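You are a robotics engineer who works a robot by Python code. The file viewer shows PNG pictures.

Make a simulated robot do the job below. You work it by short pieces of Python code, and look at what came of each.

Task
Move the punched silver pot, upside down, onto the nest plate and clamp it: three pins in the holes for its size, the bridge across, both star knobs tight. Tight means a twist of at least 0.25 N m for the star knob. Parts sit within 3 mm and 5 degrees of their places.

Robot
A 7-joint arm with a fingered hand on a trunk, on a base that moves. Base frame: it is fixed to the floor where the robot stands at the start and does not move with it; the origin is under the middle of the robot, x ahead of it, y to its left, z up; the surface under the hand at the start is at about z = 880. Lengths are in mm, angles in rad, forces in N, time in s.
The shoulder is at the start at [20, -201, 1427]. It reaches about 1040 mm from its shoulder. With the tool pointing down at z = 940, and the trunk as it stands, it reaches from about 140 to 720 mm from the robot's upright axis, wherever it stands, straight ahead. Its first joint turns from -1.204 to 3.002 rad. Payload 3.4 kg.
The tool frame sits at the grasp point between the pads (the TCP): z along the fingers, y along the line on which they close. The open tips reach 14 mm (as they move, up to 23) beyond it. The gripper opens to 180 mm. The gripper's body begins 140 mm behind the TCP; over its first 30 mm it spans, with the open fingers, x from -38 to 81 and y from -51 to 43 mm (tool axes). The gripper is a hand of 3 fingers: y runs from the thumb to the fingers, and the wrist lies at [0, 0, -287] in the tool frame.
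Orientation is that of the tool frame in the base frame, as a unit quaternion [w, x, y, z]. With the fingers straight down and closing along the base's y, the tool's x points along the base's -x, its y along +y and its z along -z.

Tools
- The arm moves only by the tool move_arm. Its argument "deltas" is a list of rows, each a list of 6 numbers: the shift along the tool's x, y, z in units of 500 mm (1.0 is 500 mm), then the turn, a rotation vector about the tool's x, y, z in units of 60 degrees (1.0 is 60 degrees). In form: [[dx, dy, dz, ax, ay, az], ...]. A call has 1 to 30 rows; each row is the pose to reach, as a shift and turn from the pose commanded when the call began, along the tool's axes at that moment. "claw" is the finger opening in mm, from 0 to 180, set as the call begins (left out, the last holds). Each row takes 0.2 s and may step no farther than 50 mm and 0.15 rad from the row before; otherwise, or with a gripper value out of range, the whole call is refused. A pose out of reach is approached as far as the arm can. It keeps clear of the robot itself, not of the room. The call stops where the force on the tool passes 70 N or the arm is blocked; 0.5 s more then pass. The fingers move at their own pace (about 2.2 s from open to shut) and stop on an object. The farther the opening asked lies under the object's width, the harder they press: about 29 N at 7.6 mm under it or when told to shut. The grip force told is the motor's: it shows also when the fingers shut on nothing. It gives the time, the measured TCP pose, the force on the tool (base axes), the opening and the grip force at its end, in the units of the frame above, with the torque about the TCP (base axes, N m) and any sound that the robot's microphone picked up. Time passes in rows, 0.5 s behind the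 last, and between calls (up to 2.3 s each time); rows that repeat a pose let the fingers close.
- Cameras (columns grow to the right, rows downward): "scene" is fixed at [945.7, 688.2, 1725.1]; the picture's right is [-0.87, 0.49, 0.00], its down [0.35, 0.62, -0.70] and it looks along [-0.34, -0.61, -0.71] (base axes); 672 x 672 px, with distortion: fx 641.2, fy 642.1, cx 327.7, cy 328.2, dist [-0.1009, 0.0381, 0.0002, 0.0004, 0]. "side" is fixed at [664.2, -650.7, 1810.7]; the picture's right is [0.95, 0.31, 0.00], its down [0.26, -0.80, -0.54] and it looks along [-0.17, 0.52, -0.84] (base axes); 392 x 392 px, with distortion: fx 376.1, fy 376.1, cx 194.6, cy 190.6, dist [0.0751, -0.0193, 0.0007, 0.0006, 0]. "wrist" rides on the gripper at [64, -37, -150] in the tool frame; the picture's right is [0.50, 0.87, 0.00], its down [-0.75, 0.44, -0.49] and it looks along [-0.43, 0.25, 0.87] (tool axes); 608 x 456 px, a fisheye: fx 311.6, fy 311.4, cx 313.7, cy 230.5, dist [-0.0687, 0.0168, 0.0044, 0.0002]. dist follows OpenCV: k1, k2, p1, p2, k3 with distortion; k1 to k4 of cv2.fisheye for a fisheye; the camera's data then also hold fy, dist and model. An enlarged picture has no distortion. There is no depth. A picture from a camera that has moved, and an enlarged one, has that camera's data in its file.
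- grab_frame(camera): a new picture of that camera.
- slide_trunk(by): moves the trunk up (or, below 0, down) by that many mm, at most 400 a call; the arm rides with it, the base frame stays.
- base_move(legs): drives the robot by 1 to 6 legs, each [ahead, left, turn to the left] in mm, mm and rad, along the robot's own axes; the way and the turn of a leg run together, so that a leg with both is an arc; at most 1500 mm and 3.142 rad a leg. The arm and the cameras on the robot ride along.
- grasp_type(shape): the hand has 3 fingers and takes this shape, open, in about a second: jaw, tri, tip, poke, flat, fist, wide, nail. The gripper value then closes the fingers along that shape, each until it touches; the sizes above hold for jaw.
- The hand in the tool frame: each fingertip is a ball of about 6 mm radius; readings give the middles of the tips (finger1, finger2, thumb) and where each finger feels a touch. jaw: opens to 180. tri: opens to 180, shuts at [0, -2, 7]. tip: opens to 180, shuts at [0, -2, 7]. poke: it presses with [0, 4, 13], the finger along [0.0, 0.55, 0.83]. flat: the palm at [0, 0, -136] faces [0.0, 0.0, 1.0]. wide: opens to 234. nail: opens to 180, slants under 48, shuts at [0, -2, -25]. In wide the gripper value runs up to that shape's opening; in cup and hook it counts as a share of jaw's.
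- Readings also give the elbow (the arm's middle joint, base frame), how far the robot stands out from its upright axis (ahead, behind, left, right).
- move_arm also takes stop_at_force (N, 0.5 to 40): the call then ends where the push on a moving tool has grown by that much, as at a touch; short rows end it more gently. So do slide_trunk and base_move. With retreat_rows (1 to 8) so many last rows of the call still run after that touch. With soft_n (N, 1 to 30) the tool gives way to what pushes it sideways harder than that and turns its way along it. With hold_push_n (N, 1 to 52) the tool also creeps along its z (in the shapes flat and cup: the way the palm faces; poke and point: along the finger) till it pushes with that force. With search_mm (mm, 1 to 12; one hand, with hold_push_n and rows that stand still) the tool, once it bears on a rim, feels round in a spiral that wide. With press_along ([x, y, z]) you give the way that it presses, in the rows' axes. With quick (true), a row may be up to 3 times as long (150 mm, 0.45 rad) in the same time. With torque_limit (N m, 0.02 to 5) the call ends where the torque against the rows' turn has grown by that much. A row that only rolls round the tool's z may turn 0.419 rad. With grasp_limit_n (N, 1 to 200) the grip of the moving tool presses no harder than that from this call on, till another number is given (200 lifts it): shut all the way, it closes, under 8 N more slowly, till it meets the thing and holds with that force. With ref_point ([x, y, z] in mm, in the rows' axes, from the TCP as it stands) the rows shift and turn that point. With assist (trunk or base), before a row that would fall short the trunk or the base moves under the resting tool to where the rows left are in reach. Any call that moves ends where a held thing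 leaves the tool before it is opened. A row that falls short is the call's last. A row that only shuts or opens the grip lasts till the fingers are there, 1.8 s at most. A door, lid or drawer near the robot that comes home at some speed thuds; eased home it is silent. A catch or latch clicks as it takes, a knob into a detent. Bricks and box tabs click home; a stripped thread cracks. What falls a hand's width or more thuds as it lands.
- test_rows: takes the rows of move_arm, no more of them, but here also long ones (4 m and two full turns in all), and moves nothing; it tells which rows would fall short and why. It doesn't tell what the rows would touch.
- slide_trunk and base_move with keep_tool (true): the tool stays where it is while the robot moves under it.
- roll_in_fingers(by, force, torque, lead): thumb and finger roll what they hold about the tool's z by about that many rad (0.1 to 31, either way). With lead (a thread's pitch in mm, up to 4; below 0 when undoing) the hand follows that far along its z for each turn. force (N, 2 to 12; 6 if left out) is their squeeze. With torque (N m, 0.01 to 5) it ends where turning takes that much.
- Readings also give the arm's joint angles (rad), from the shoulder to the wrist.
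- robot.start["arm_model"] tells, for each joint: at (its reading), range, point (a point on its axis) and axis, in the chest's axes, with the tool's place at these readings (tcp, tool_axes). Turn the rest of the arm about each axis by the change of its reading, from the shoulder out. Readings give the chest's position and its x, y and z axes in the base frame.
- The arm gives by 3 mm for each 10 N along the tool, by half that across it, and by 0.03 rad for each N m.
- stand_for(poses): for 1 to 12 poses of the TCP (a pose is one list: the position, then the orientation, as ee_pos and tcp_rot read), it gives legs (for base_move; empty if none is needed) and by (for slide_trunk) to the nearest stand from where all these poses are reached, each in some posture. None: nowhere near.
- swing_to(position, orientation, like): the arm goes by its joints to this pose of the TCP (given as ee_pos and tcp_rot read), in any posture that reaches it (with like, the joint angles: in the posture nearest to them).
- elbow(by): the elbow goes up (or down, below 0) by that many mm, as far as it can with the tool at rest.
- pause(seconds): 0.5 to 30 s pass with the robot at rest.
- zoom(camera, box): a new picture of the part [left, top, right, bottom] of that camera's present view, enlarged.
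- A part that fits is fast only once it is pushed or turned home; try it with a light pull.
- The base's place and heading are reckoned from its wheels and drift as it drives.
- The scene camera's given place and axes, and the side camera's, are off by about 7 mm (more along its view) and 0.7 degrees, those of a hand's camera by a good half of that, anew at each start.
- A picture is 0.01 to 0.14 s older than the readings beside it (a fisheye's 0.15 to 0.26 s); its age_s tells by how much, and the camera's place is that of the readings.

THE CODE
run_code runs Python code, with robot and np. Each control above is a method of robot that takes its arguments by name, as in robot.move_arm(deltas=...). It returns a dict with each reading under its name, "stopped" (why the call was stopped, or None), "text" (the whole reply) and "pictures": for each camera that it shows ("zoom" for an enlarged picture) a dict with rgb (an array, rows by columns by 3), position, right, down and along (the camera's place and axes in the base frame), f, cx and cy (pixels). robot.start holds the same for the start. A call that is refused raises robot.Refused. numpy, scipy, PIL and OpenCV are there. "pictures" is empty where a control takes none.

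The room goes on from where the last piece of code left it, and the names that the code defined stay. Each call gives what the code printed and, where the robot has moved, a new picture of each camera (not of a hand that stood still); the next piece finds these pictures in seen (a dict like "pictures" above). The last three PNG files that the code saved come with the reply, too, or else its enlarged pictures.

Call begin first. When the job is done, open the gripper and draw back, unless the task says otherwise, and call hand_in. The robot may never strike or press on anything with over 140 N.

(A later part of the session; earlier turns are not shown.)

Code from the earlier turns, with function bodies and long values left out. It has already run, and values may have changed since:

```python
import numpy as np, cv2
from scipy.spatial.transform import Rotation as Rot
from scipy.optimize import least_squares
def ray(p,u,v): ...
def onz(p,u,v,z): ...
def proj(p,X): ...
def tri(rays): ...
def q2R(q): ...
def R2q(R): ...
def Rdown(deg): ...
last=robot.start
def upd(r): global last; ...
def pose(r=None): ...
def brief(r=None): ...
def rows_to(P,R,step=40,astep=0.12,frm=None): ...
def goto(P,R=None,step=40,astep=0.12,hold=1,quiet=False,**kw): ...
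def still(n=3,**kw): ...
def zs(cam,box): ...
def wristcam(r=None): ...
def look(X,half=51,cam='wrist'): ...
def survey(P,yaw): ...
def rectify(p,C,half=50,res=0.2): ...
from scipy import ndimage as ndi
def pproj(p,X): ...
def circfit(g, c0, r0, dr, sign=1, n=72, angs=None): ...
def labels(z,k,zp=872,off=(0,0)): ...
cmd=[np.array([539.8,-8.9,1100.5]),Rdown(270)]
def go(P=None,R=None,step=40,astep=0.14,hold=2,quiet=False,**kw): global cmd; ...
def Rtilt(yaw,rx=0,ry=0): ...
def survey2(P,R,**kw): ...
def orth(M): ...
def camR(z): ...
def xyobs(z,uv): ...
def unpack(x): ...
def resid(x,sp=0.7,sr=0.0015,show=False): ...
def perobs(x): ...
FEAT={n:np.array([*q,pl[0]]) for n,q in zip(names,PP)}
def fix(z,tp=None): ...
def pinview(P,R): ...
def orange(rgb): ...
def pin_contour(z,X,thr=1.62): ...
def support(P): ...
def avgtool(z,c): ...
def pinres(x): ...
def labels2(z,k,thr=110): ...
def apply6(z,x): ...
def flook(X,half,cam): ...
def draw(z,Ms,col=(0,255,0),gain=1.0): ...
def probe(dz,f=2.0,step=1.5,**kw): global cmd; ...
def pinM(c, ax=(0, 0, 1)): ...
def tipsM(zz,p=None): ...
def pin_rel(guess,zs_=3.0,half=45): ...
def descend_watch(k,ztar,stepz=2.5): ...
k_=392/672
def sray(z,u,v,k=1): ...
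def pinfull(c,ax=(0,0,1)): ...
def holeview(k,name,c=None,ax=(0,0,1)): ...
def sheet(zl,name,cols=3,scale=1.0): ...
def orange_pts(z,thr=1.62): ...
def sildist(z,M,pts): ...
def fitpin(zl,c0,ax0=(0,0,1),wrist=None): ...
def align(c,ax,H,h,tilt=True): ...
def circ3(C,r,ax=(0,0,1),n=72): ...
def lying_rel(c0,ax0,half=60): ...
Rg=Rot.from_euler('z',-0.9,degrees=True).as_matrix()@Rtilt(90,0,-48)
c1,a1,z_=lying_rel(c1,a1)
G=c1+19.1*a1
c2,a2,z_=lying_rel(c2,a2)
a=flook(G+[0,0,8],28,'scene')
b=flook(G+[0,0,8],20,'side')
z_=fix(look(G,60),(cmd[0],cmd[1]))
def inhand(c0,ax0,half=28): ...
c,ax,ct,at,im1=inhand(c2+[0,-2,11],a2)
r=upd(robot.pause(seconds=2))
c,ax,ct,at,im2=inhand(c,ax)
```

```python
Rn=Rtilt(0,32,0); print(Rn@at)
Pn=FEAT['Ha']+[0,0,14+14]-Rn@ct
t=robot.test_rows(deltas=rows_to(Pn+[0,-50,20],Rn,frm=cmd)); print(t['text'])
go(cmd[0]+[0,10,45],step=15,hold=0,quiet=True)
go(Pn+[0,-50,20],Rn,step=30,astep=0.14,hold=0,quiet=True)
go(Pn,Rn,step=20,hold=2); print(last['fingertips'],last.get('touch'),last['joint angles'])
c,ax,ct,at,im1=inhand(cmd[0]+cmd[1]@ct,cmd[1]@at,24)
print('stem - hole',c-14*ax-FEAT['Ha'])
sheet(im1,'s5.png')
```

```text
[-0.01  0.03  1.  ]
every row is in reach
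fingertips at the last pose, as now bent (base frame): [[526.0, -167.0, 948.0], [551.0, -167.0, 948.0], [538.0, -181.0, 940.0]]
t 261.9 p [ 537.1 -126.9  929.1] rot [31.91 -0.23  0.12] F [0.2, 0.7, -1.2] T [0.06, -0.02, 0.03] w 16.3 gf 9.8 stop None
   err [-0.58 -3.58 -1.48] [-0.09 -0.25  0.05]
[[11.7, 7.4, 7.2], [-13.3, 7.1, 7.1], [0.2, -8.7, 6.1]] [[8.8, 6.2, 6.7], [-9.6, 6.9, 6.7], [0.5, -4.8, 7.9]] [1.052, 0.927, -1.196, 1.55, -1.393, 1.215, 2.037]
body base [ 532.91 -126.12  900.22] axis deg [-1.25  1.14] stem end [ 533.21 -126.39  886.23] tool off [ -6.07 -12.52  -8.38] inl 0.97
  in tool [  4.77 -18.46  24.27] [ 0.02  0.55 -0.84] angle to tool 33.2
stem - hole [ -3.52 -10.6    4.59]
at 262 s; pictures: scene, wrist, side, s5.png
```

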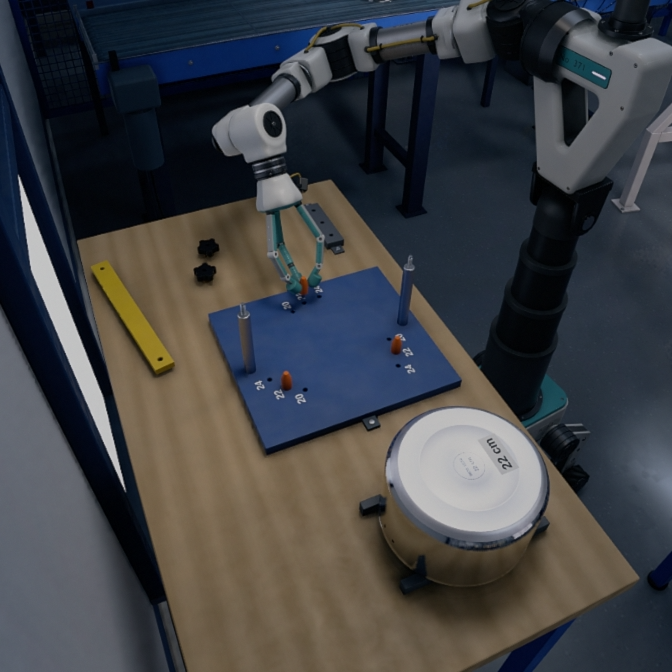

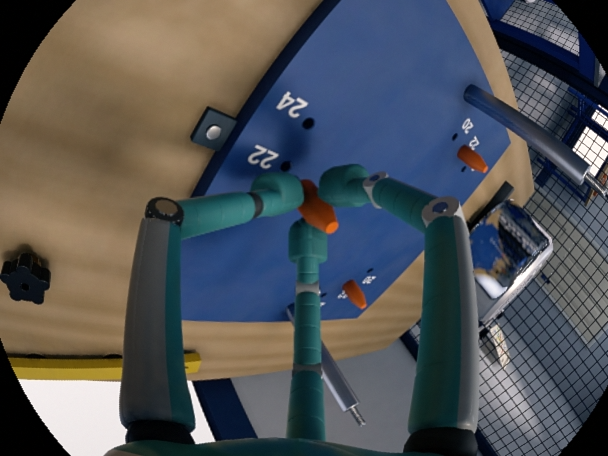

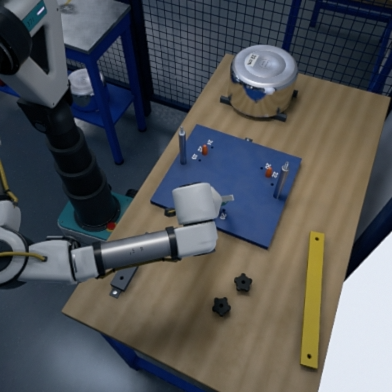

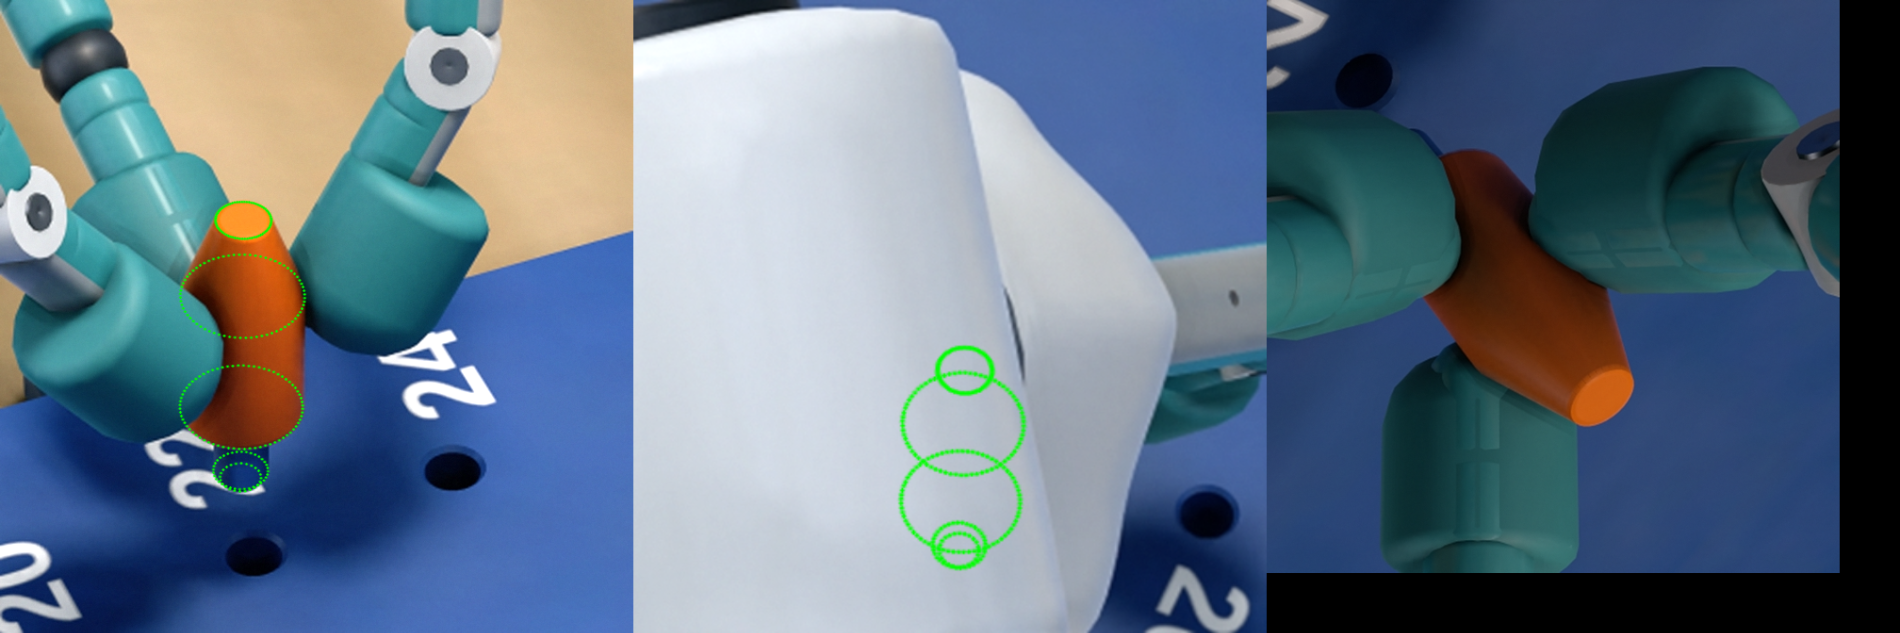

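```python
def locate(groups='a',half=75,verbose=True):
    """true tool pose from the plate's labels in the wrist camera"""
    ob=[]
    for k in groups:
        z_=look(np.mean([FEAT['L'+k+s_] for s_ in ('20','22','24')],0),half)
        tp=fix(z_)['tool']; zf=fix(z_,tp)
        thr=max(50,0.55*np.percentile(z_['rgb'][...,0],99.7))
        for n,uv in labels2(zf,k,thr).items(): ob.append((z_,n,uv))
    def mk(x): return tp[0]+x[:3],Rot.from_rotvec(x[3:]).as_matrix()@tp[1]
    def rs(x):
        o=[(pproj(fix(z_,mk(x)),FEAT[n])[0]-uv)/z_['f']/0.0004 for z_,n,uv in ob]
        return np.r_[np.ravel(o),x[:3]/1.5,x[3:]/0.002]
    s_=least_squares(rs,np.zeros(6),loss='soft_l1',x_scale=[1,1,1,.003,.003,.003]); T=mk(s_.x)
    if verbose: print('  located on',[n for _,n,_ in ob],'true-cmd',T[0]-cmd[0],'res',np.round(s_.fun[:-6],1))
    return T
def measure_a(c0,ax0):
    T=locate('a'); m=c0+12*ax0
    a=flook(m,22,'scene'); w_=fix(look(m,55),T)
    c,ax=fitpin([a,w_],c0,ax0); print('stem - hole',c-14*ax-FEAT['Ha'])
    return c,ax,[draw(a,[pinfull(c,ax)],gain=2),draw(w_,[pinfull(c,ax)],gain=1.5)]
c,ax,ims=measure_a(FEAT['Ha']+[0,-3,27],np.array([0,0,1.]))
sheet(ims,'s5.png',cols=2)
```

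```text
located on ['La22', 'La24'] true-cmd [-0.38 -2.4  -0.07] res [ 0.   0.1 -0.  -0.1]
body base [ 537.61 -117.37  909.45] axis deg [-0.81  1.58] stem end [ 537.81 -117.76  895.45] tool off [0. 0. 0.] inl 0.73
stem - hole [ 1.07 -1.97 13.82]
at 262 s; pictures: s5.png
```

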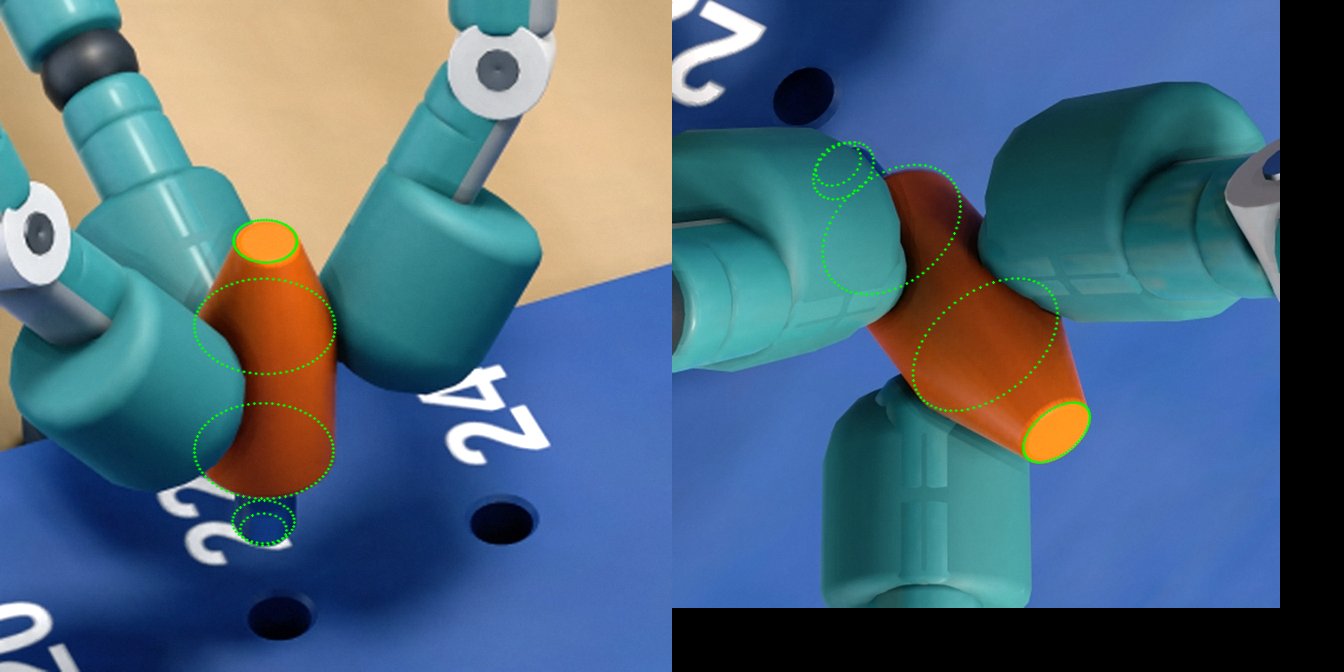

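```python
for it in range(3):
    align(c,ax,FEAT['Ha'],2.5)
    c,ax,ims=measure_a(FEAT['Ha']+[0,0,16.5],np.array([0,0,1.])); d=c-14*ax-FEAT['Ha']
    if np.linalg.norm(d[:2])<0.8 and np.degrees(np.linalg.norm(ax[:2]))<1.5: break
if np.linalg.norm(d[:2])<1.0:
    r=probe(-(d[2]+14),2.5,1.0); print(r['fingertips'],r.get('touch'))
    c,ax,ims=measure_a(FEAT['Ha']+[0,0,5],np.array([0,0,1.]))
sheet(ims,'s5.png',cols=2)
```

```text
t 263.3 p [ 536.7 -125.4  917.7] rot [33.35  0.35  0.  ] F [-1.2, -0.9, 0.3] T [-0.02, 0.02, 0.0] w 16.3 gf 10.5 stop None
   err [-0.41 -3.08 -1.39] [-0.23 -0.49  0.09]
  located on ['La24'] true-cmd [-0.73 -1.23 -0.2 ] res [-0.  0.]
body base [ 536.4  -114.71  898.11] axis deg [0.   0.12] stem end [ 536.4  -114.74  884.11] tool off [0. 0. 0.] inl 0.77
stem - hole [-0.33  1.05  2.48]
t 264.2 p [ 538.7 -126.4  917.9] rot [33.35  0.35  0.  ] F [-0.3, 0.1, -0.7] T [-0.02, -0.01, 0.0] w 16.3 gf 10.0 stop None
   err [ 1.26 -2.95 -1.2 ] [-0.35 -0.48  0.09]
  located on ['La24'] true-cmd [ 0.35  0.22 -1.79] res [0. 0.]
body base [ 537.21 -116.68  897.8 ] axis deg [-0.41  1.3 ] stem end [ 537.31 -116.99  883.8 ] tool off [0. 0. 0.] inl 0.81
stem - hole [ 0.58 -1.2   2.17]
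t 265.3 p [ 537.8 -126.7  918.6] rot [34.91  0.7   0.  ] F [0.2, 0.0, -0.2] T [-0.02, 0.02, 0.01] w 16.3 gf 10.1 stop None
   err [ 0.69 -3.66 -0.67] [-0.08 -0.57  0.17]
  located on ['La24'] true-cmd [ 0.27 -2.56  0.47] res [0. 0.]
body base [ 537.81 -115.24  899.33] axis deg [-0.6  -3.53] stem end [ 537.95 -114.38  885.35] tool off [0. 0. 0.] inl 0.79
stem - hole [1.22 1.41 3.72]
at 265 s; pictures: scene, wrist, side, s5.png
```

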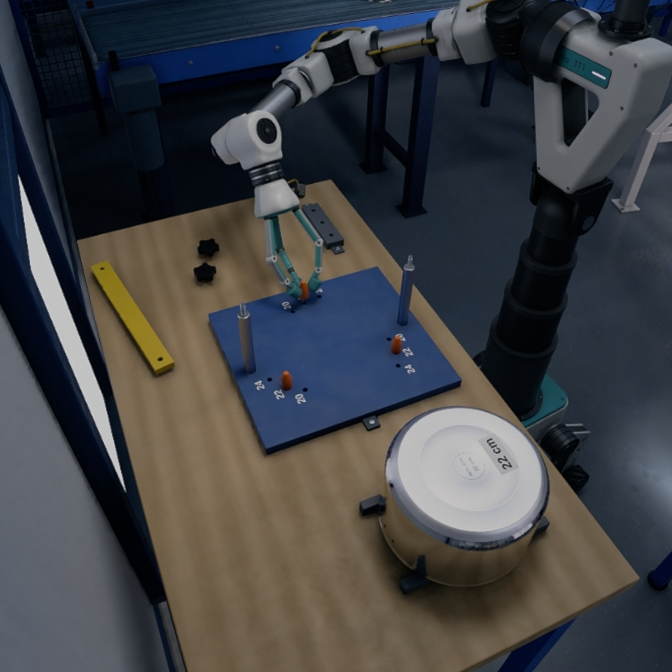

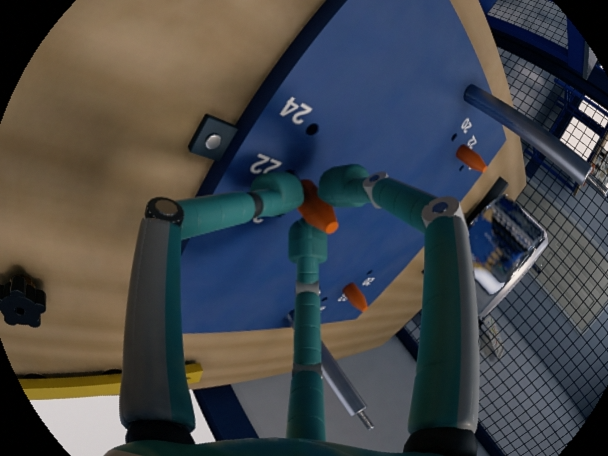

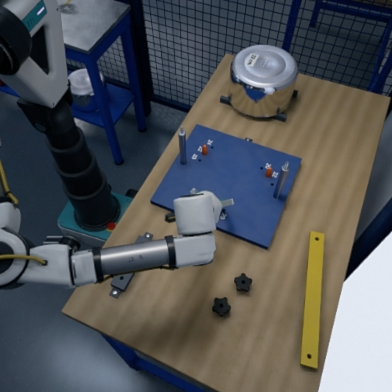

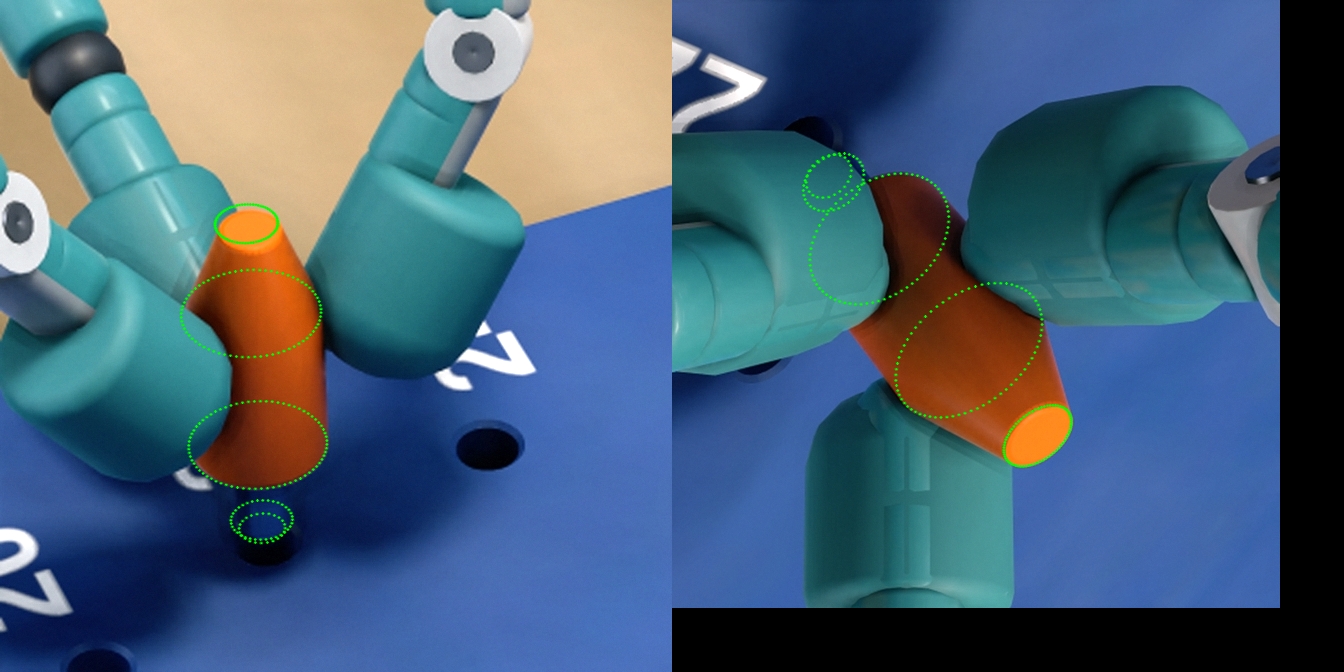

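```python
def measure_a2(c0,ax0):
    z_=look(FEAT['La24'],75); tp=fix(z_)['tool']; thr=max(50,0.55*np.percentile(z_['rgb'][...,0],99.7))
    ob=[(z_,n,uv) for n,uv in labels2(fix(z_,tp),'a',thr).items()]
    lm=[]
    for k in 'bc':
        zk=look(FEAT['H'+k]+[0,0,18],30); lm.append((zk,pinM(FEAT['H'+k]+[0.1,0.1,-0.5]),orange_pts(zk)[::2]))
    m=c0+12*ax0; a=flook(m,22,'scene'); w_=look(m,55); pa,pw=orange_pts(a),orange_pts(w_)
    def mk(x): return tp[0]+x[:3],Rot.from_rotvec(x[3:6]).as_matrix()@tp[1]
    def rs(x):
        T=mk(x); ax=Rot.from_rotvec([x[9],x[10],0]).apply(ax0); M=pinM(x[6:9],ax)
        o=[(pproj(fix(z_,T),FEAT[n])[0]-uv)/z_['f']/0.0003 for z_,n,uv in ob]
        o+=[sildist(fix(zk,T),Mk,p)/zk['f']/0.002 for zk,Mk,p in lm]
        o+=[sildist(a,M,pa)/a['f']*1200/0.4,sildist(fix(w_,T),M,pw)/w_['f']*170/0.4]
        return np.r_[np.concatenate(o),x[:3]/1.5,x[3:6]/0.002]
    x=np.r_[np.zeros(6),c0,0,0]
    for fs_ in (5,1): x=least_squares(rs,x,loss='cauchy',f_scale=fs_,x_scale=[1,1,1,.003,.003,.003,1,1,1,.03,.03]).x
    T=mk(x); c=x[6:9]; ax=Rot.from_rotvec([x[9],x[10],0]).apply(ax0)
    print(len(ob),'true-cmd',T[0]-cmd[0],'axis',np.degrees(ax[:2]),'stem - hole',c-14*ax-FEAT['Ha'],'in tool',T[1].T@(c-T[0]),T[1].T@ax)
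    return c,ax,[draw(a,[pinfull(c,ax)],gain=2),draw(fix(w_,T),[pinfull(c,ax),circ3(FEAT['Ha'],5)],gain=1.5)]+[draw(fix(zk,T),[Mk]) for zk,Mk,p in lm]
c,ax,ims=measure_a2(FEAT['Ha']+[0,0,17],np.array([0,0,1.]))
sheet(ims,'s5.png',cols=2)
```

```text
1 true-cmd [ 0.11 -2.08  0.51] axis [-0.23 -0.58] stem - hole [0.92 0.07 3.43] in tool [-0.67 -4.17 22.3 ] [ 0.02  0.56 -0.83]
at 265 s; pictures: s5.png
```

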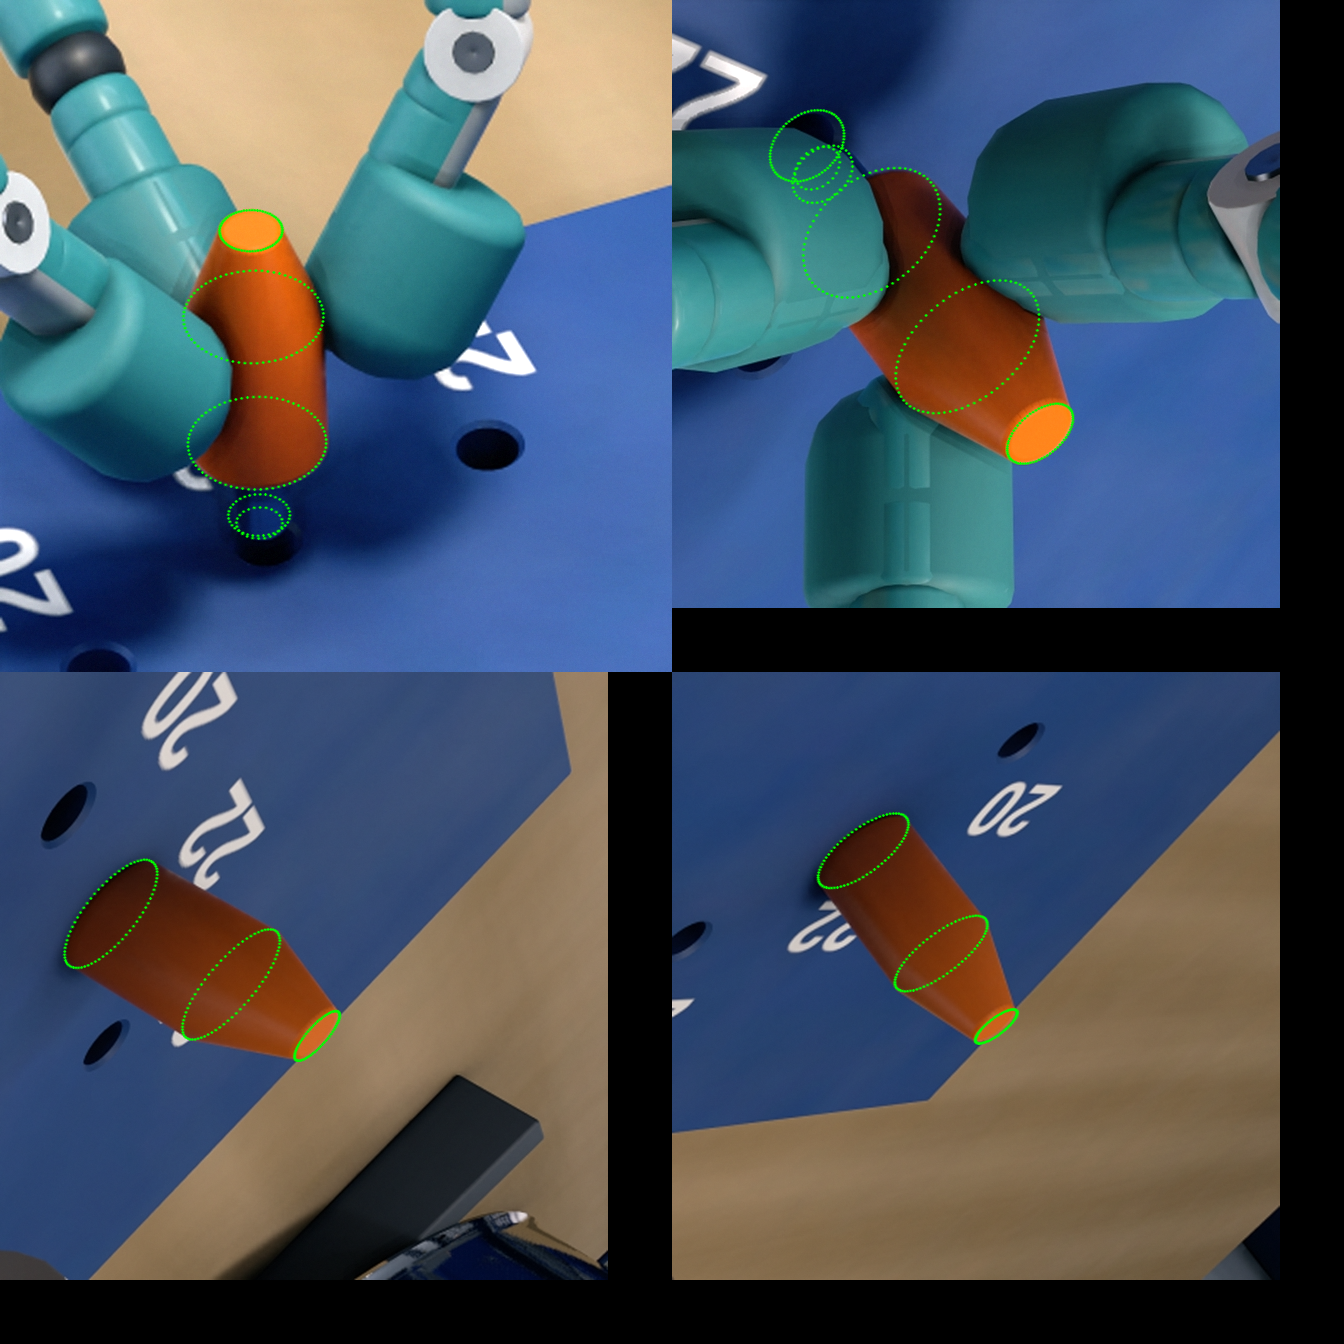

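```python
go(cmd[0]+[-0.7,0,-1.5],hold=1,quiet=True)
r=probe(-16,2.5,1.0); print(r['fingertips'],r.get('touch'))
c,ax,ims=measure_a2(FEAT['Ha']+[0,0,5],np.array([0,0,1.]))
sheet(ims[:2],'s5.png',cols=2)
```

```text
t 269.5 p [ 538.2 -126.8  901.5] rot [34.91  0.7  -0.12] F [0.4, -1.0, 0.9] T [-0.01, 0.04, -0.01] w 16.4 gf 10.2 stop None
[[11.7, 7.4, 7.2], [-13.3, 7.1, 7.1], [0.2, -8.7, 6.1]] [[8.6, 7.4, 6.7], [-8.8, 6.9, 6.7], [0.5, -4.5, 7.8]]
1 true-cmd [ 0.56 -1.58  1.13] axis [0.91 1.89] stem - hole [ -0.21  -1.17 -13.34] in tool [-0.08 -5.08 21.57] [-0.   0.6 -0.8]
at 269 s; pictures: scene, wrist, side, s5.png
```

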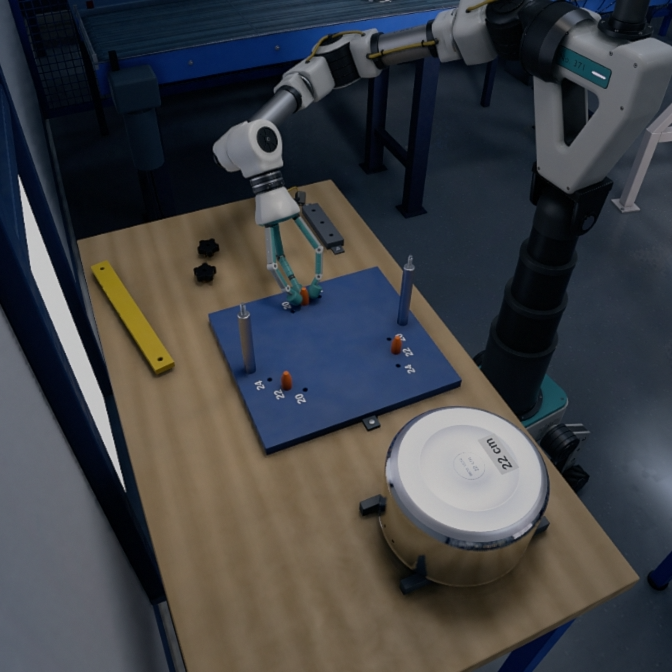

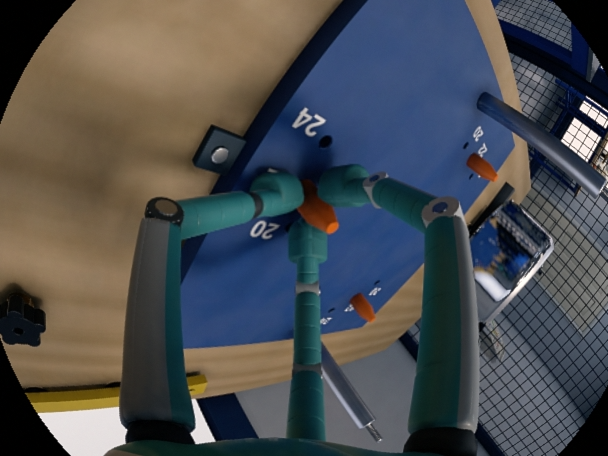

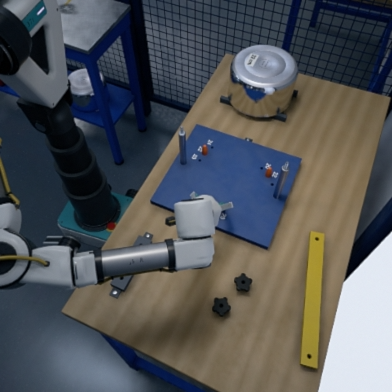

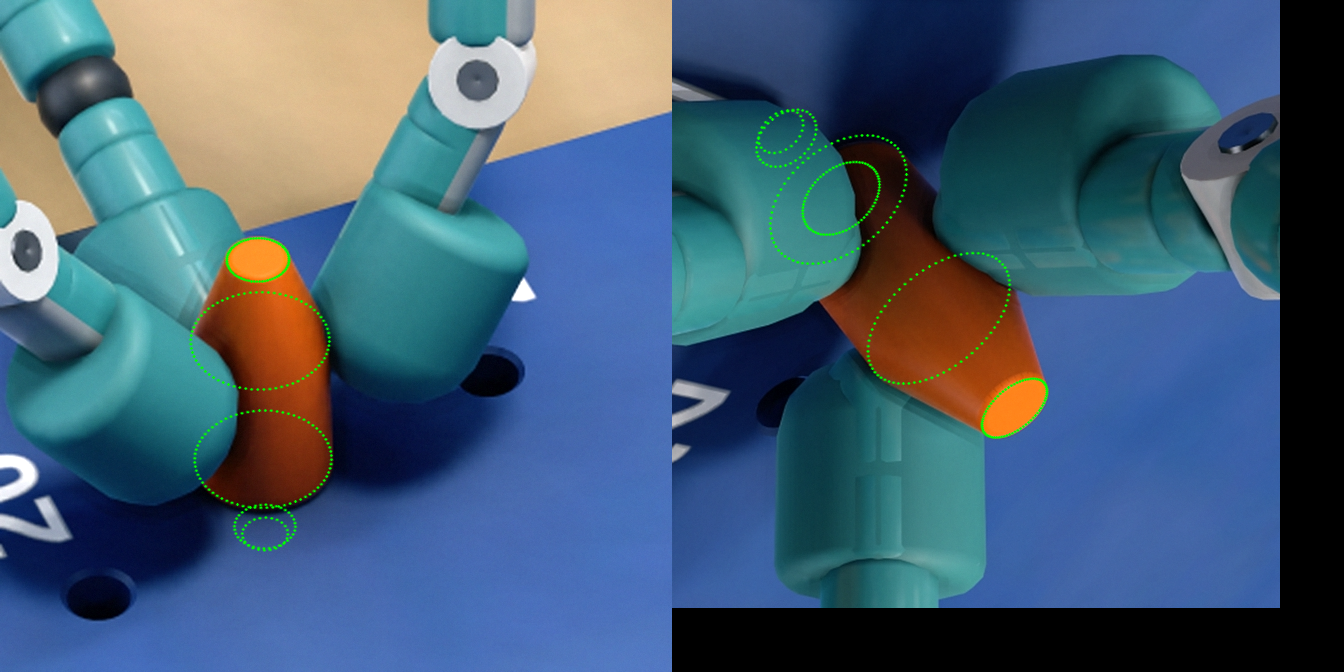

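```python
go(cmd[0]+[0,0,2],step=1,hold=0,claw=23); print(last['fingertips'],last.get('touch'))
go(cmd[0]+[0,0,6],step=3,hold=1,claw=34); print(last['fingertips'],last.get('touch'))
go(cmd[0]+[0,-2,40],step=8,hold=0,quiet=True)
go([537,-150,1000],Rdown(0),step=25,hold=0,quiet=True,claw=0,grasp_limit_n=200)
go([480,-250,1100],step=40,hold=1)
ims=[]
for k in 'abc':
    a=flook(FEAT['H'+k]+[0,0,18],18,'scene'); b=flook(FEAT['H'+k]+[0,0,18],12,'side')
    try:
        c,ax=fitpin([a,b],FEAT['H'+k]); print(k,c-FEAT['H'+k])
    except Exception as e: print(k,'blocked')
    ims.append(draw(a,[pinM(FEAT['H'+k]-[0,0,0.5])],gain=2))
sheet(ims,'s5.png')
```

```text
t 270.4 p [ 537.2 -125.8  902.5] rot [34.91  0.7  -0.12] F [0.1, -0.3, 0.1] T [-0.04, 0.0, -0.04] w 21.0 gf 0.1 stop None
   err [ 0.79 -2.76 -1.27] [-0.09 -0.53  0.06]
[[14.7, 8.4, 6.6], [-16.2, 7.7, 7.7], [0.2, -11.9, 5.9]] None
t 271.6 p [ 537.  -125.5  908.3] rot [34.91  0.7  -0.12] F [0.0, 0.7, 0.5] T [0.0, 0.05, 0.03] w 34.8 gf 0.0 stop None
   err [ 0.59 -2.46 -1.47] [-0.09 -0.53  0.06]
[[20.0, 10.8, 6.7], [-19.8, 12.6, 6.6], [0.2, -23.6, 6.9]] None
t 276.5 p [ 481.  -252.8 1099.5] rot [-0.11 -0.34 -0.23] F [-1.0, 0.0, 0.4] T [0.02, -0.03, 0.01] w 0.0 gf 28.6 stop None
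   err [ 1.  -2.8 -0.5] [-0.11 -0.34 -0.23]
body base [ 536.91 -115.7   880.89] axis deg [-0.4  -0.54] stem end [ 537.01 -115.57  866.89] tool off [0. 0. 0.] inl 0.85
a [ 0.17  0.09 -0.74]
body base [452.33  74.53 881.14] axis deg [0.94 0.77] stem end [452.1   74.34 867.14] tool off [0. 0. 0.] inl 0.79
b [-0.23 -0.44 -0.5 ]
body base [660.32  52.9  880.99] axis deg [-0.41 -0.84] stem end [660.42  53.11 866.99] tool off [0. 0. 0.] inl 0.8
c [ 0.38  0.42 -0.65]
at 276 s; pictures: scene, wrist, side, s5.png
```

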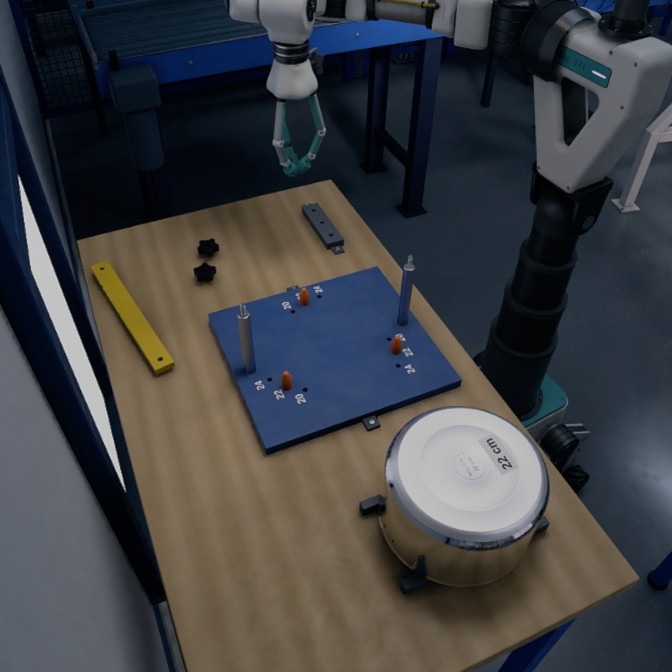

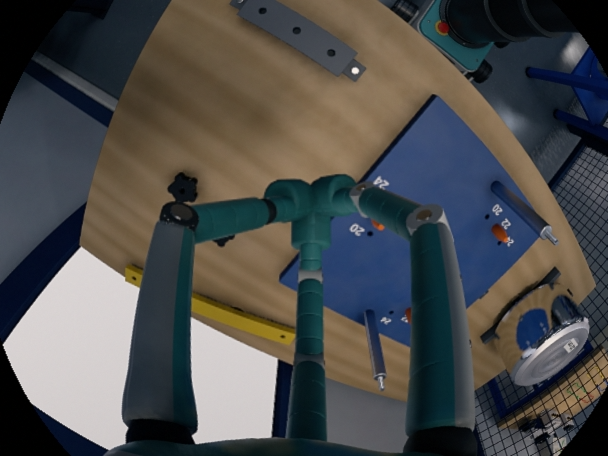

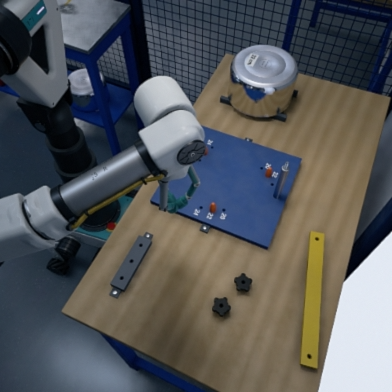

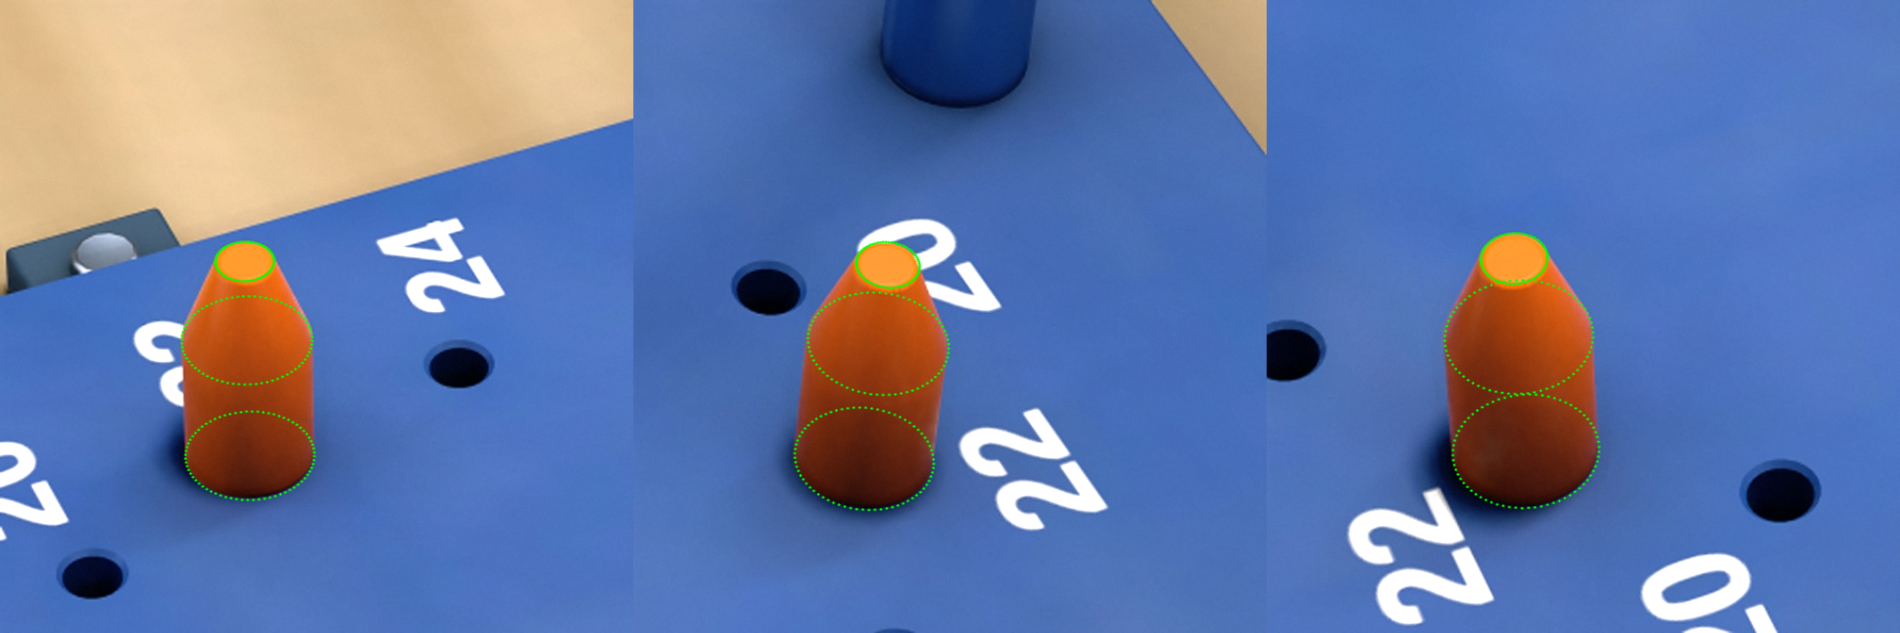

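```python
r=still(1,claw=100)
PC=np.array([562,385,1008.])
pa=flook(PC,28,'scene'); pb=flook(PC,16,'side')
pA=flook(PC-[0,0,50],110,'scene'); pB=flook(PC-[0,0,50],48,'side')
sheet([pa,cv2.resize(pb['rgb'],(672,672)),draw(pA,[],gain=1.3),cv2.resize(pB['rgb'],(672,672))],'s5.png',cols=2)
```

```text
at 278 s; pictures: scene, wrist, side, s5.png
```

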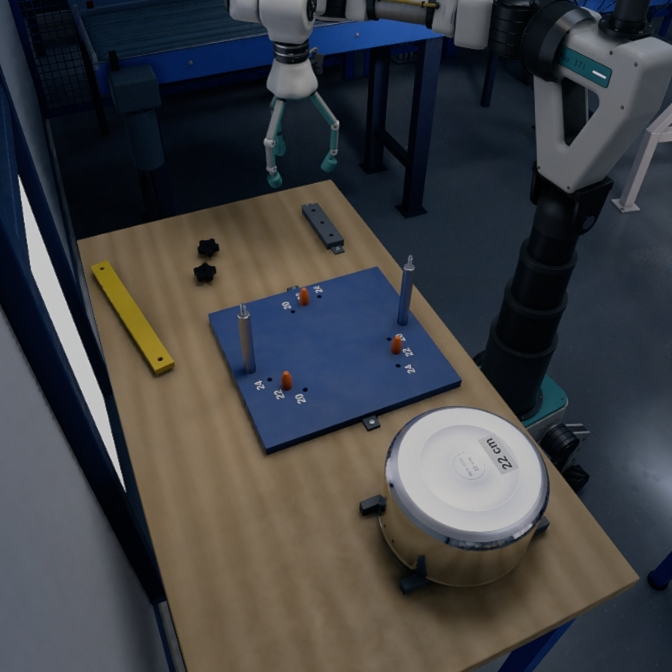

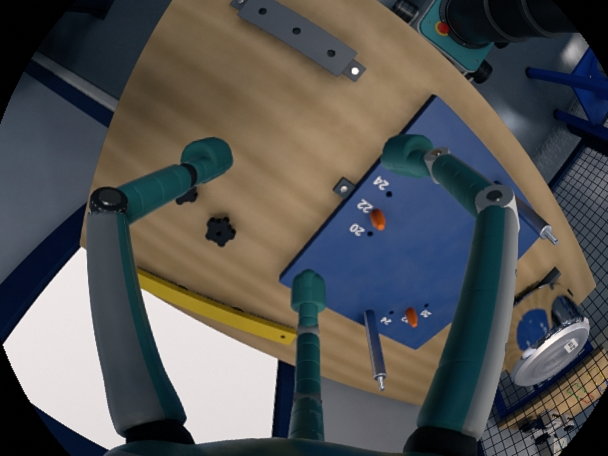

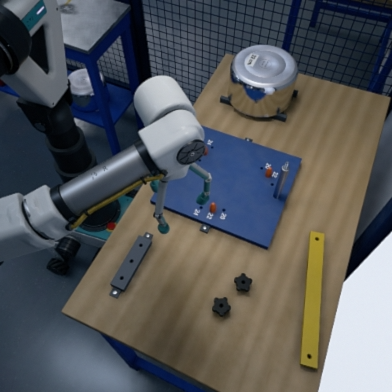

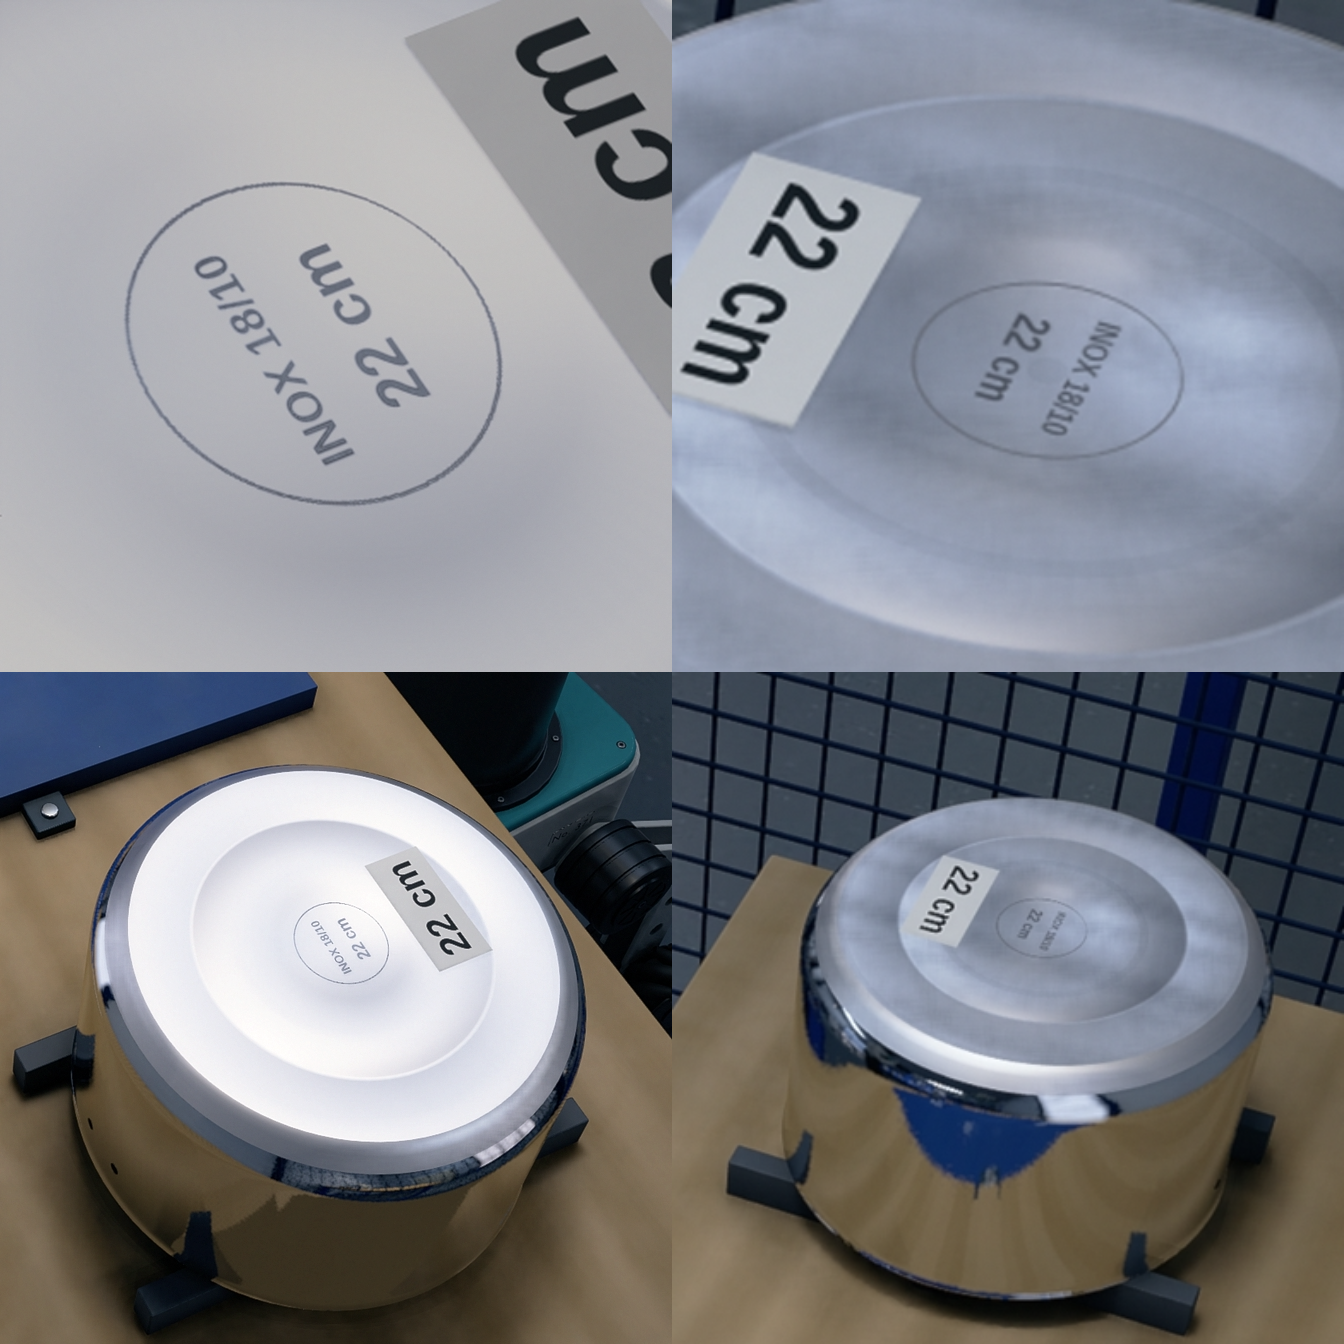

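```python
def stampfit(z,C,half=28):
    im,f=rectify(z,C,half,0.1); g=ndi.gaussian_filter(im.astype(float).mean(2),1.5); d=ndi.gaussian_filter(g,8)-g
    d[ndi.binary_dilation(im.sum(2)==0,iterations=20)]=0
    d=np.clip(d,0,np.percentile(d,97)); n=im.shape[0]; best=None
    yy,xx=np.mgrid[-230:231,-230:231]; rr=np.hypot(xx,yy)
    for r in range(180,215,3):
        K=(abs(rr-r)<2).astype(np.float32); K/=K.sum(); s_=cv2.filter2D(d.astype(np.float32),-1,K,borderType=cv2.BORDER_CONSTANT)
        j=np.unravel_index(s_.argmax(),s_.shape)
        if best is None or s_[j]>best[0]: best=(s_[j],j[1],j[0],r)
    gi=ndi.gaussian_filter(g,1); c=np.array(best[1:3],float); r=best[3]
    for it in range(2):
        th=np.linspace(0,2*np.pi,120,endpoint=False); rs_=np.arange(r-10,r+10,0.25)
        xs=c[0]+np.outer(np.cos(th),rs_); ys=c[1]+np.outer(np.sin(th),rs_); pr_=ndi.map_coordinates(ndi.gaussian_filter(g,8)-gi,[ys,xs],order=1); k=pr_.argmax(1)
        P=np.stack([xs[np.arange(120),k],ys[np.arange(120),k]],1)
        s_=least_squares(lambda q:np.hypot(*(P-q[:2]).T)-q[2],[*c,r],loss='cauchy',f_scale=1); c=s_.x[:2]; r=s_.x[2]
    X=f(*c); o=z['position']; return (o,(X-o)/np.linalg.norm(X-o)),r*0.1,np.median(abs(s_.fun))*0.1
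C0,e=tri([ray(pa,313,343),sray(pb,1048-672,370,k_)]); print(C0,e)
ra=stampfit(pa,C0); rb=stampfit(pb,C0); PC,e=tri([ra[0],rb[0]]); print(PC,e,ra[1:],rb[1:]); STAMP_R=ra[1]
def potM(C): return [circ3(C,96,n=120),circ3(C-[0,0,14],111,n=160),circ3(C-[0,0,135],111,n=160)]
sheet([draw(pA,potM(PC),gain=1.3),cv2.resize(draw(pB,potM(PC),gain=1.3),(672,672))],'s5.png',cols=2)
print(robot.stand_for(poses=[[*PC[:2],975,*R2q(Rdown(0))],[*PC[:2],1150,*R2q(Rdown(0))],[550,4,1150,*R2q(Rdown(0))],[550,4,975,*R2q(Rdown(0))]])['text'])
```

```text
[ 556.    384.33 1010.08] [0.32, 0.32]
[ 555.92  384.12 1010.3 ] [0.36, 0.36] (np.float64(20.464602148425477), np.float64(0.022249131865463314)) (np.float64(20.492435609900312), np.float64(0.027977805605952713))
legs: [[150.0, 150.0, 0.0]]
by: 0.0
at 278 s; pictures: scene, wrist, side, s5.png
```

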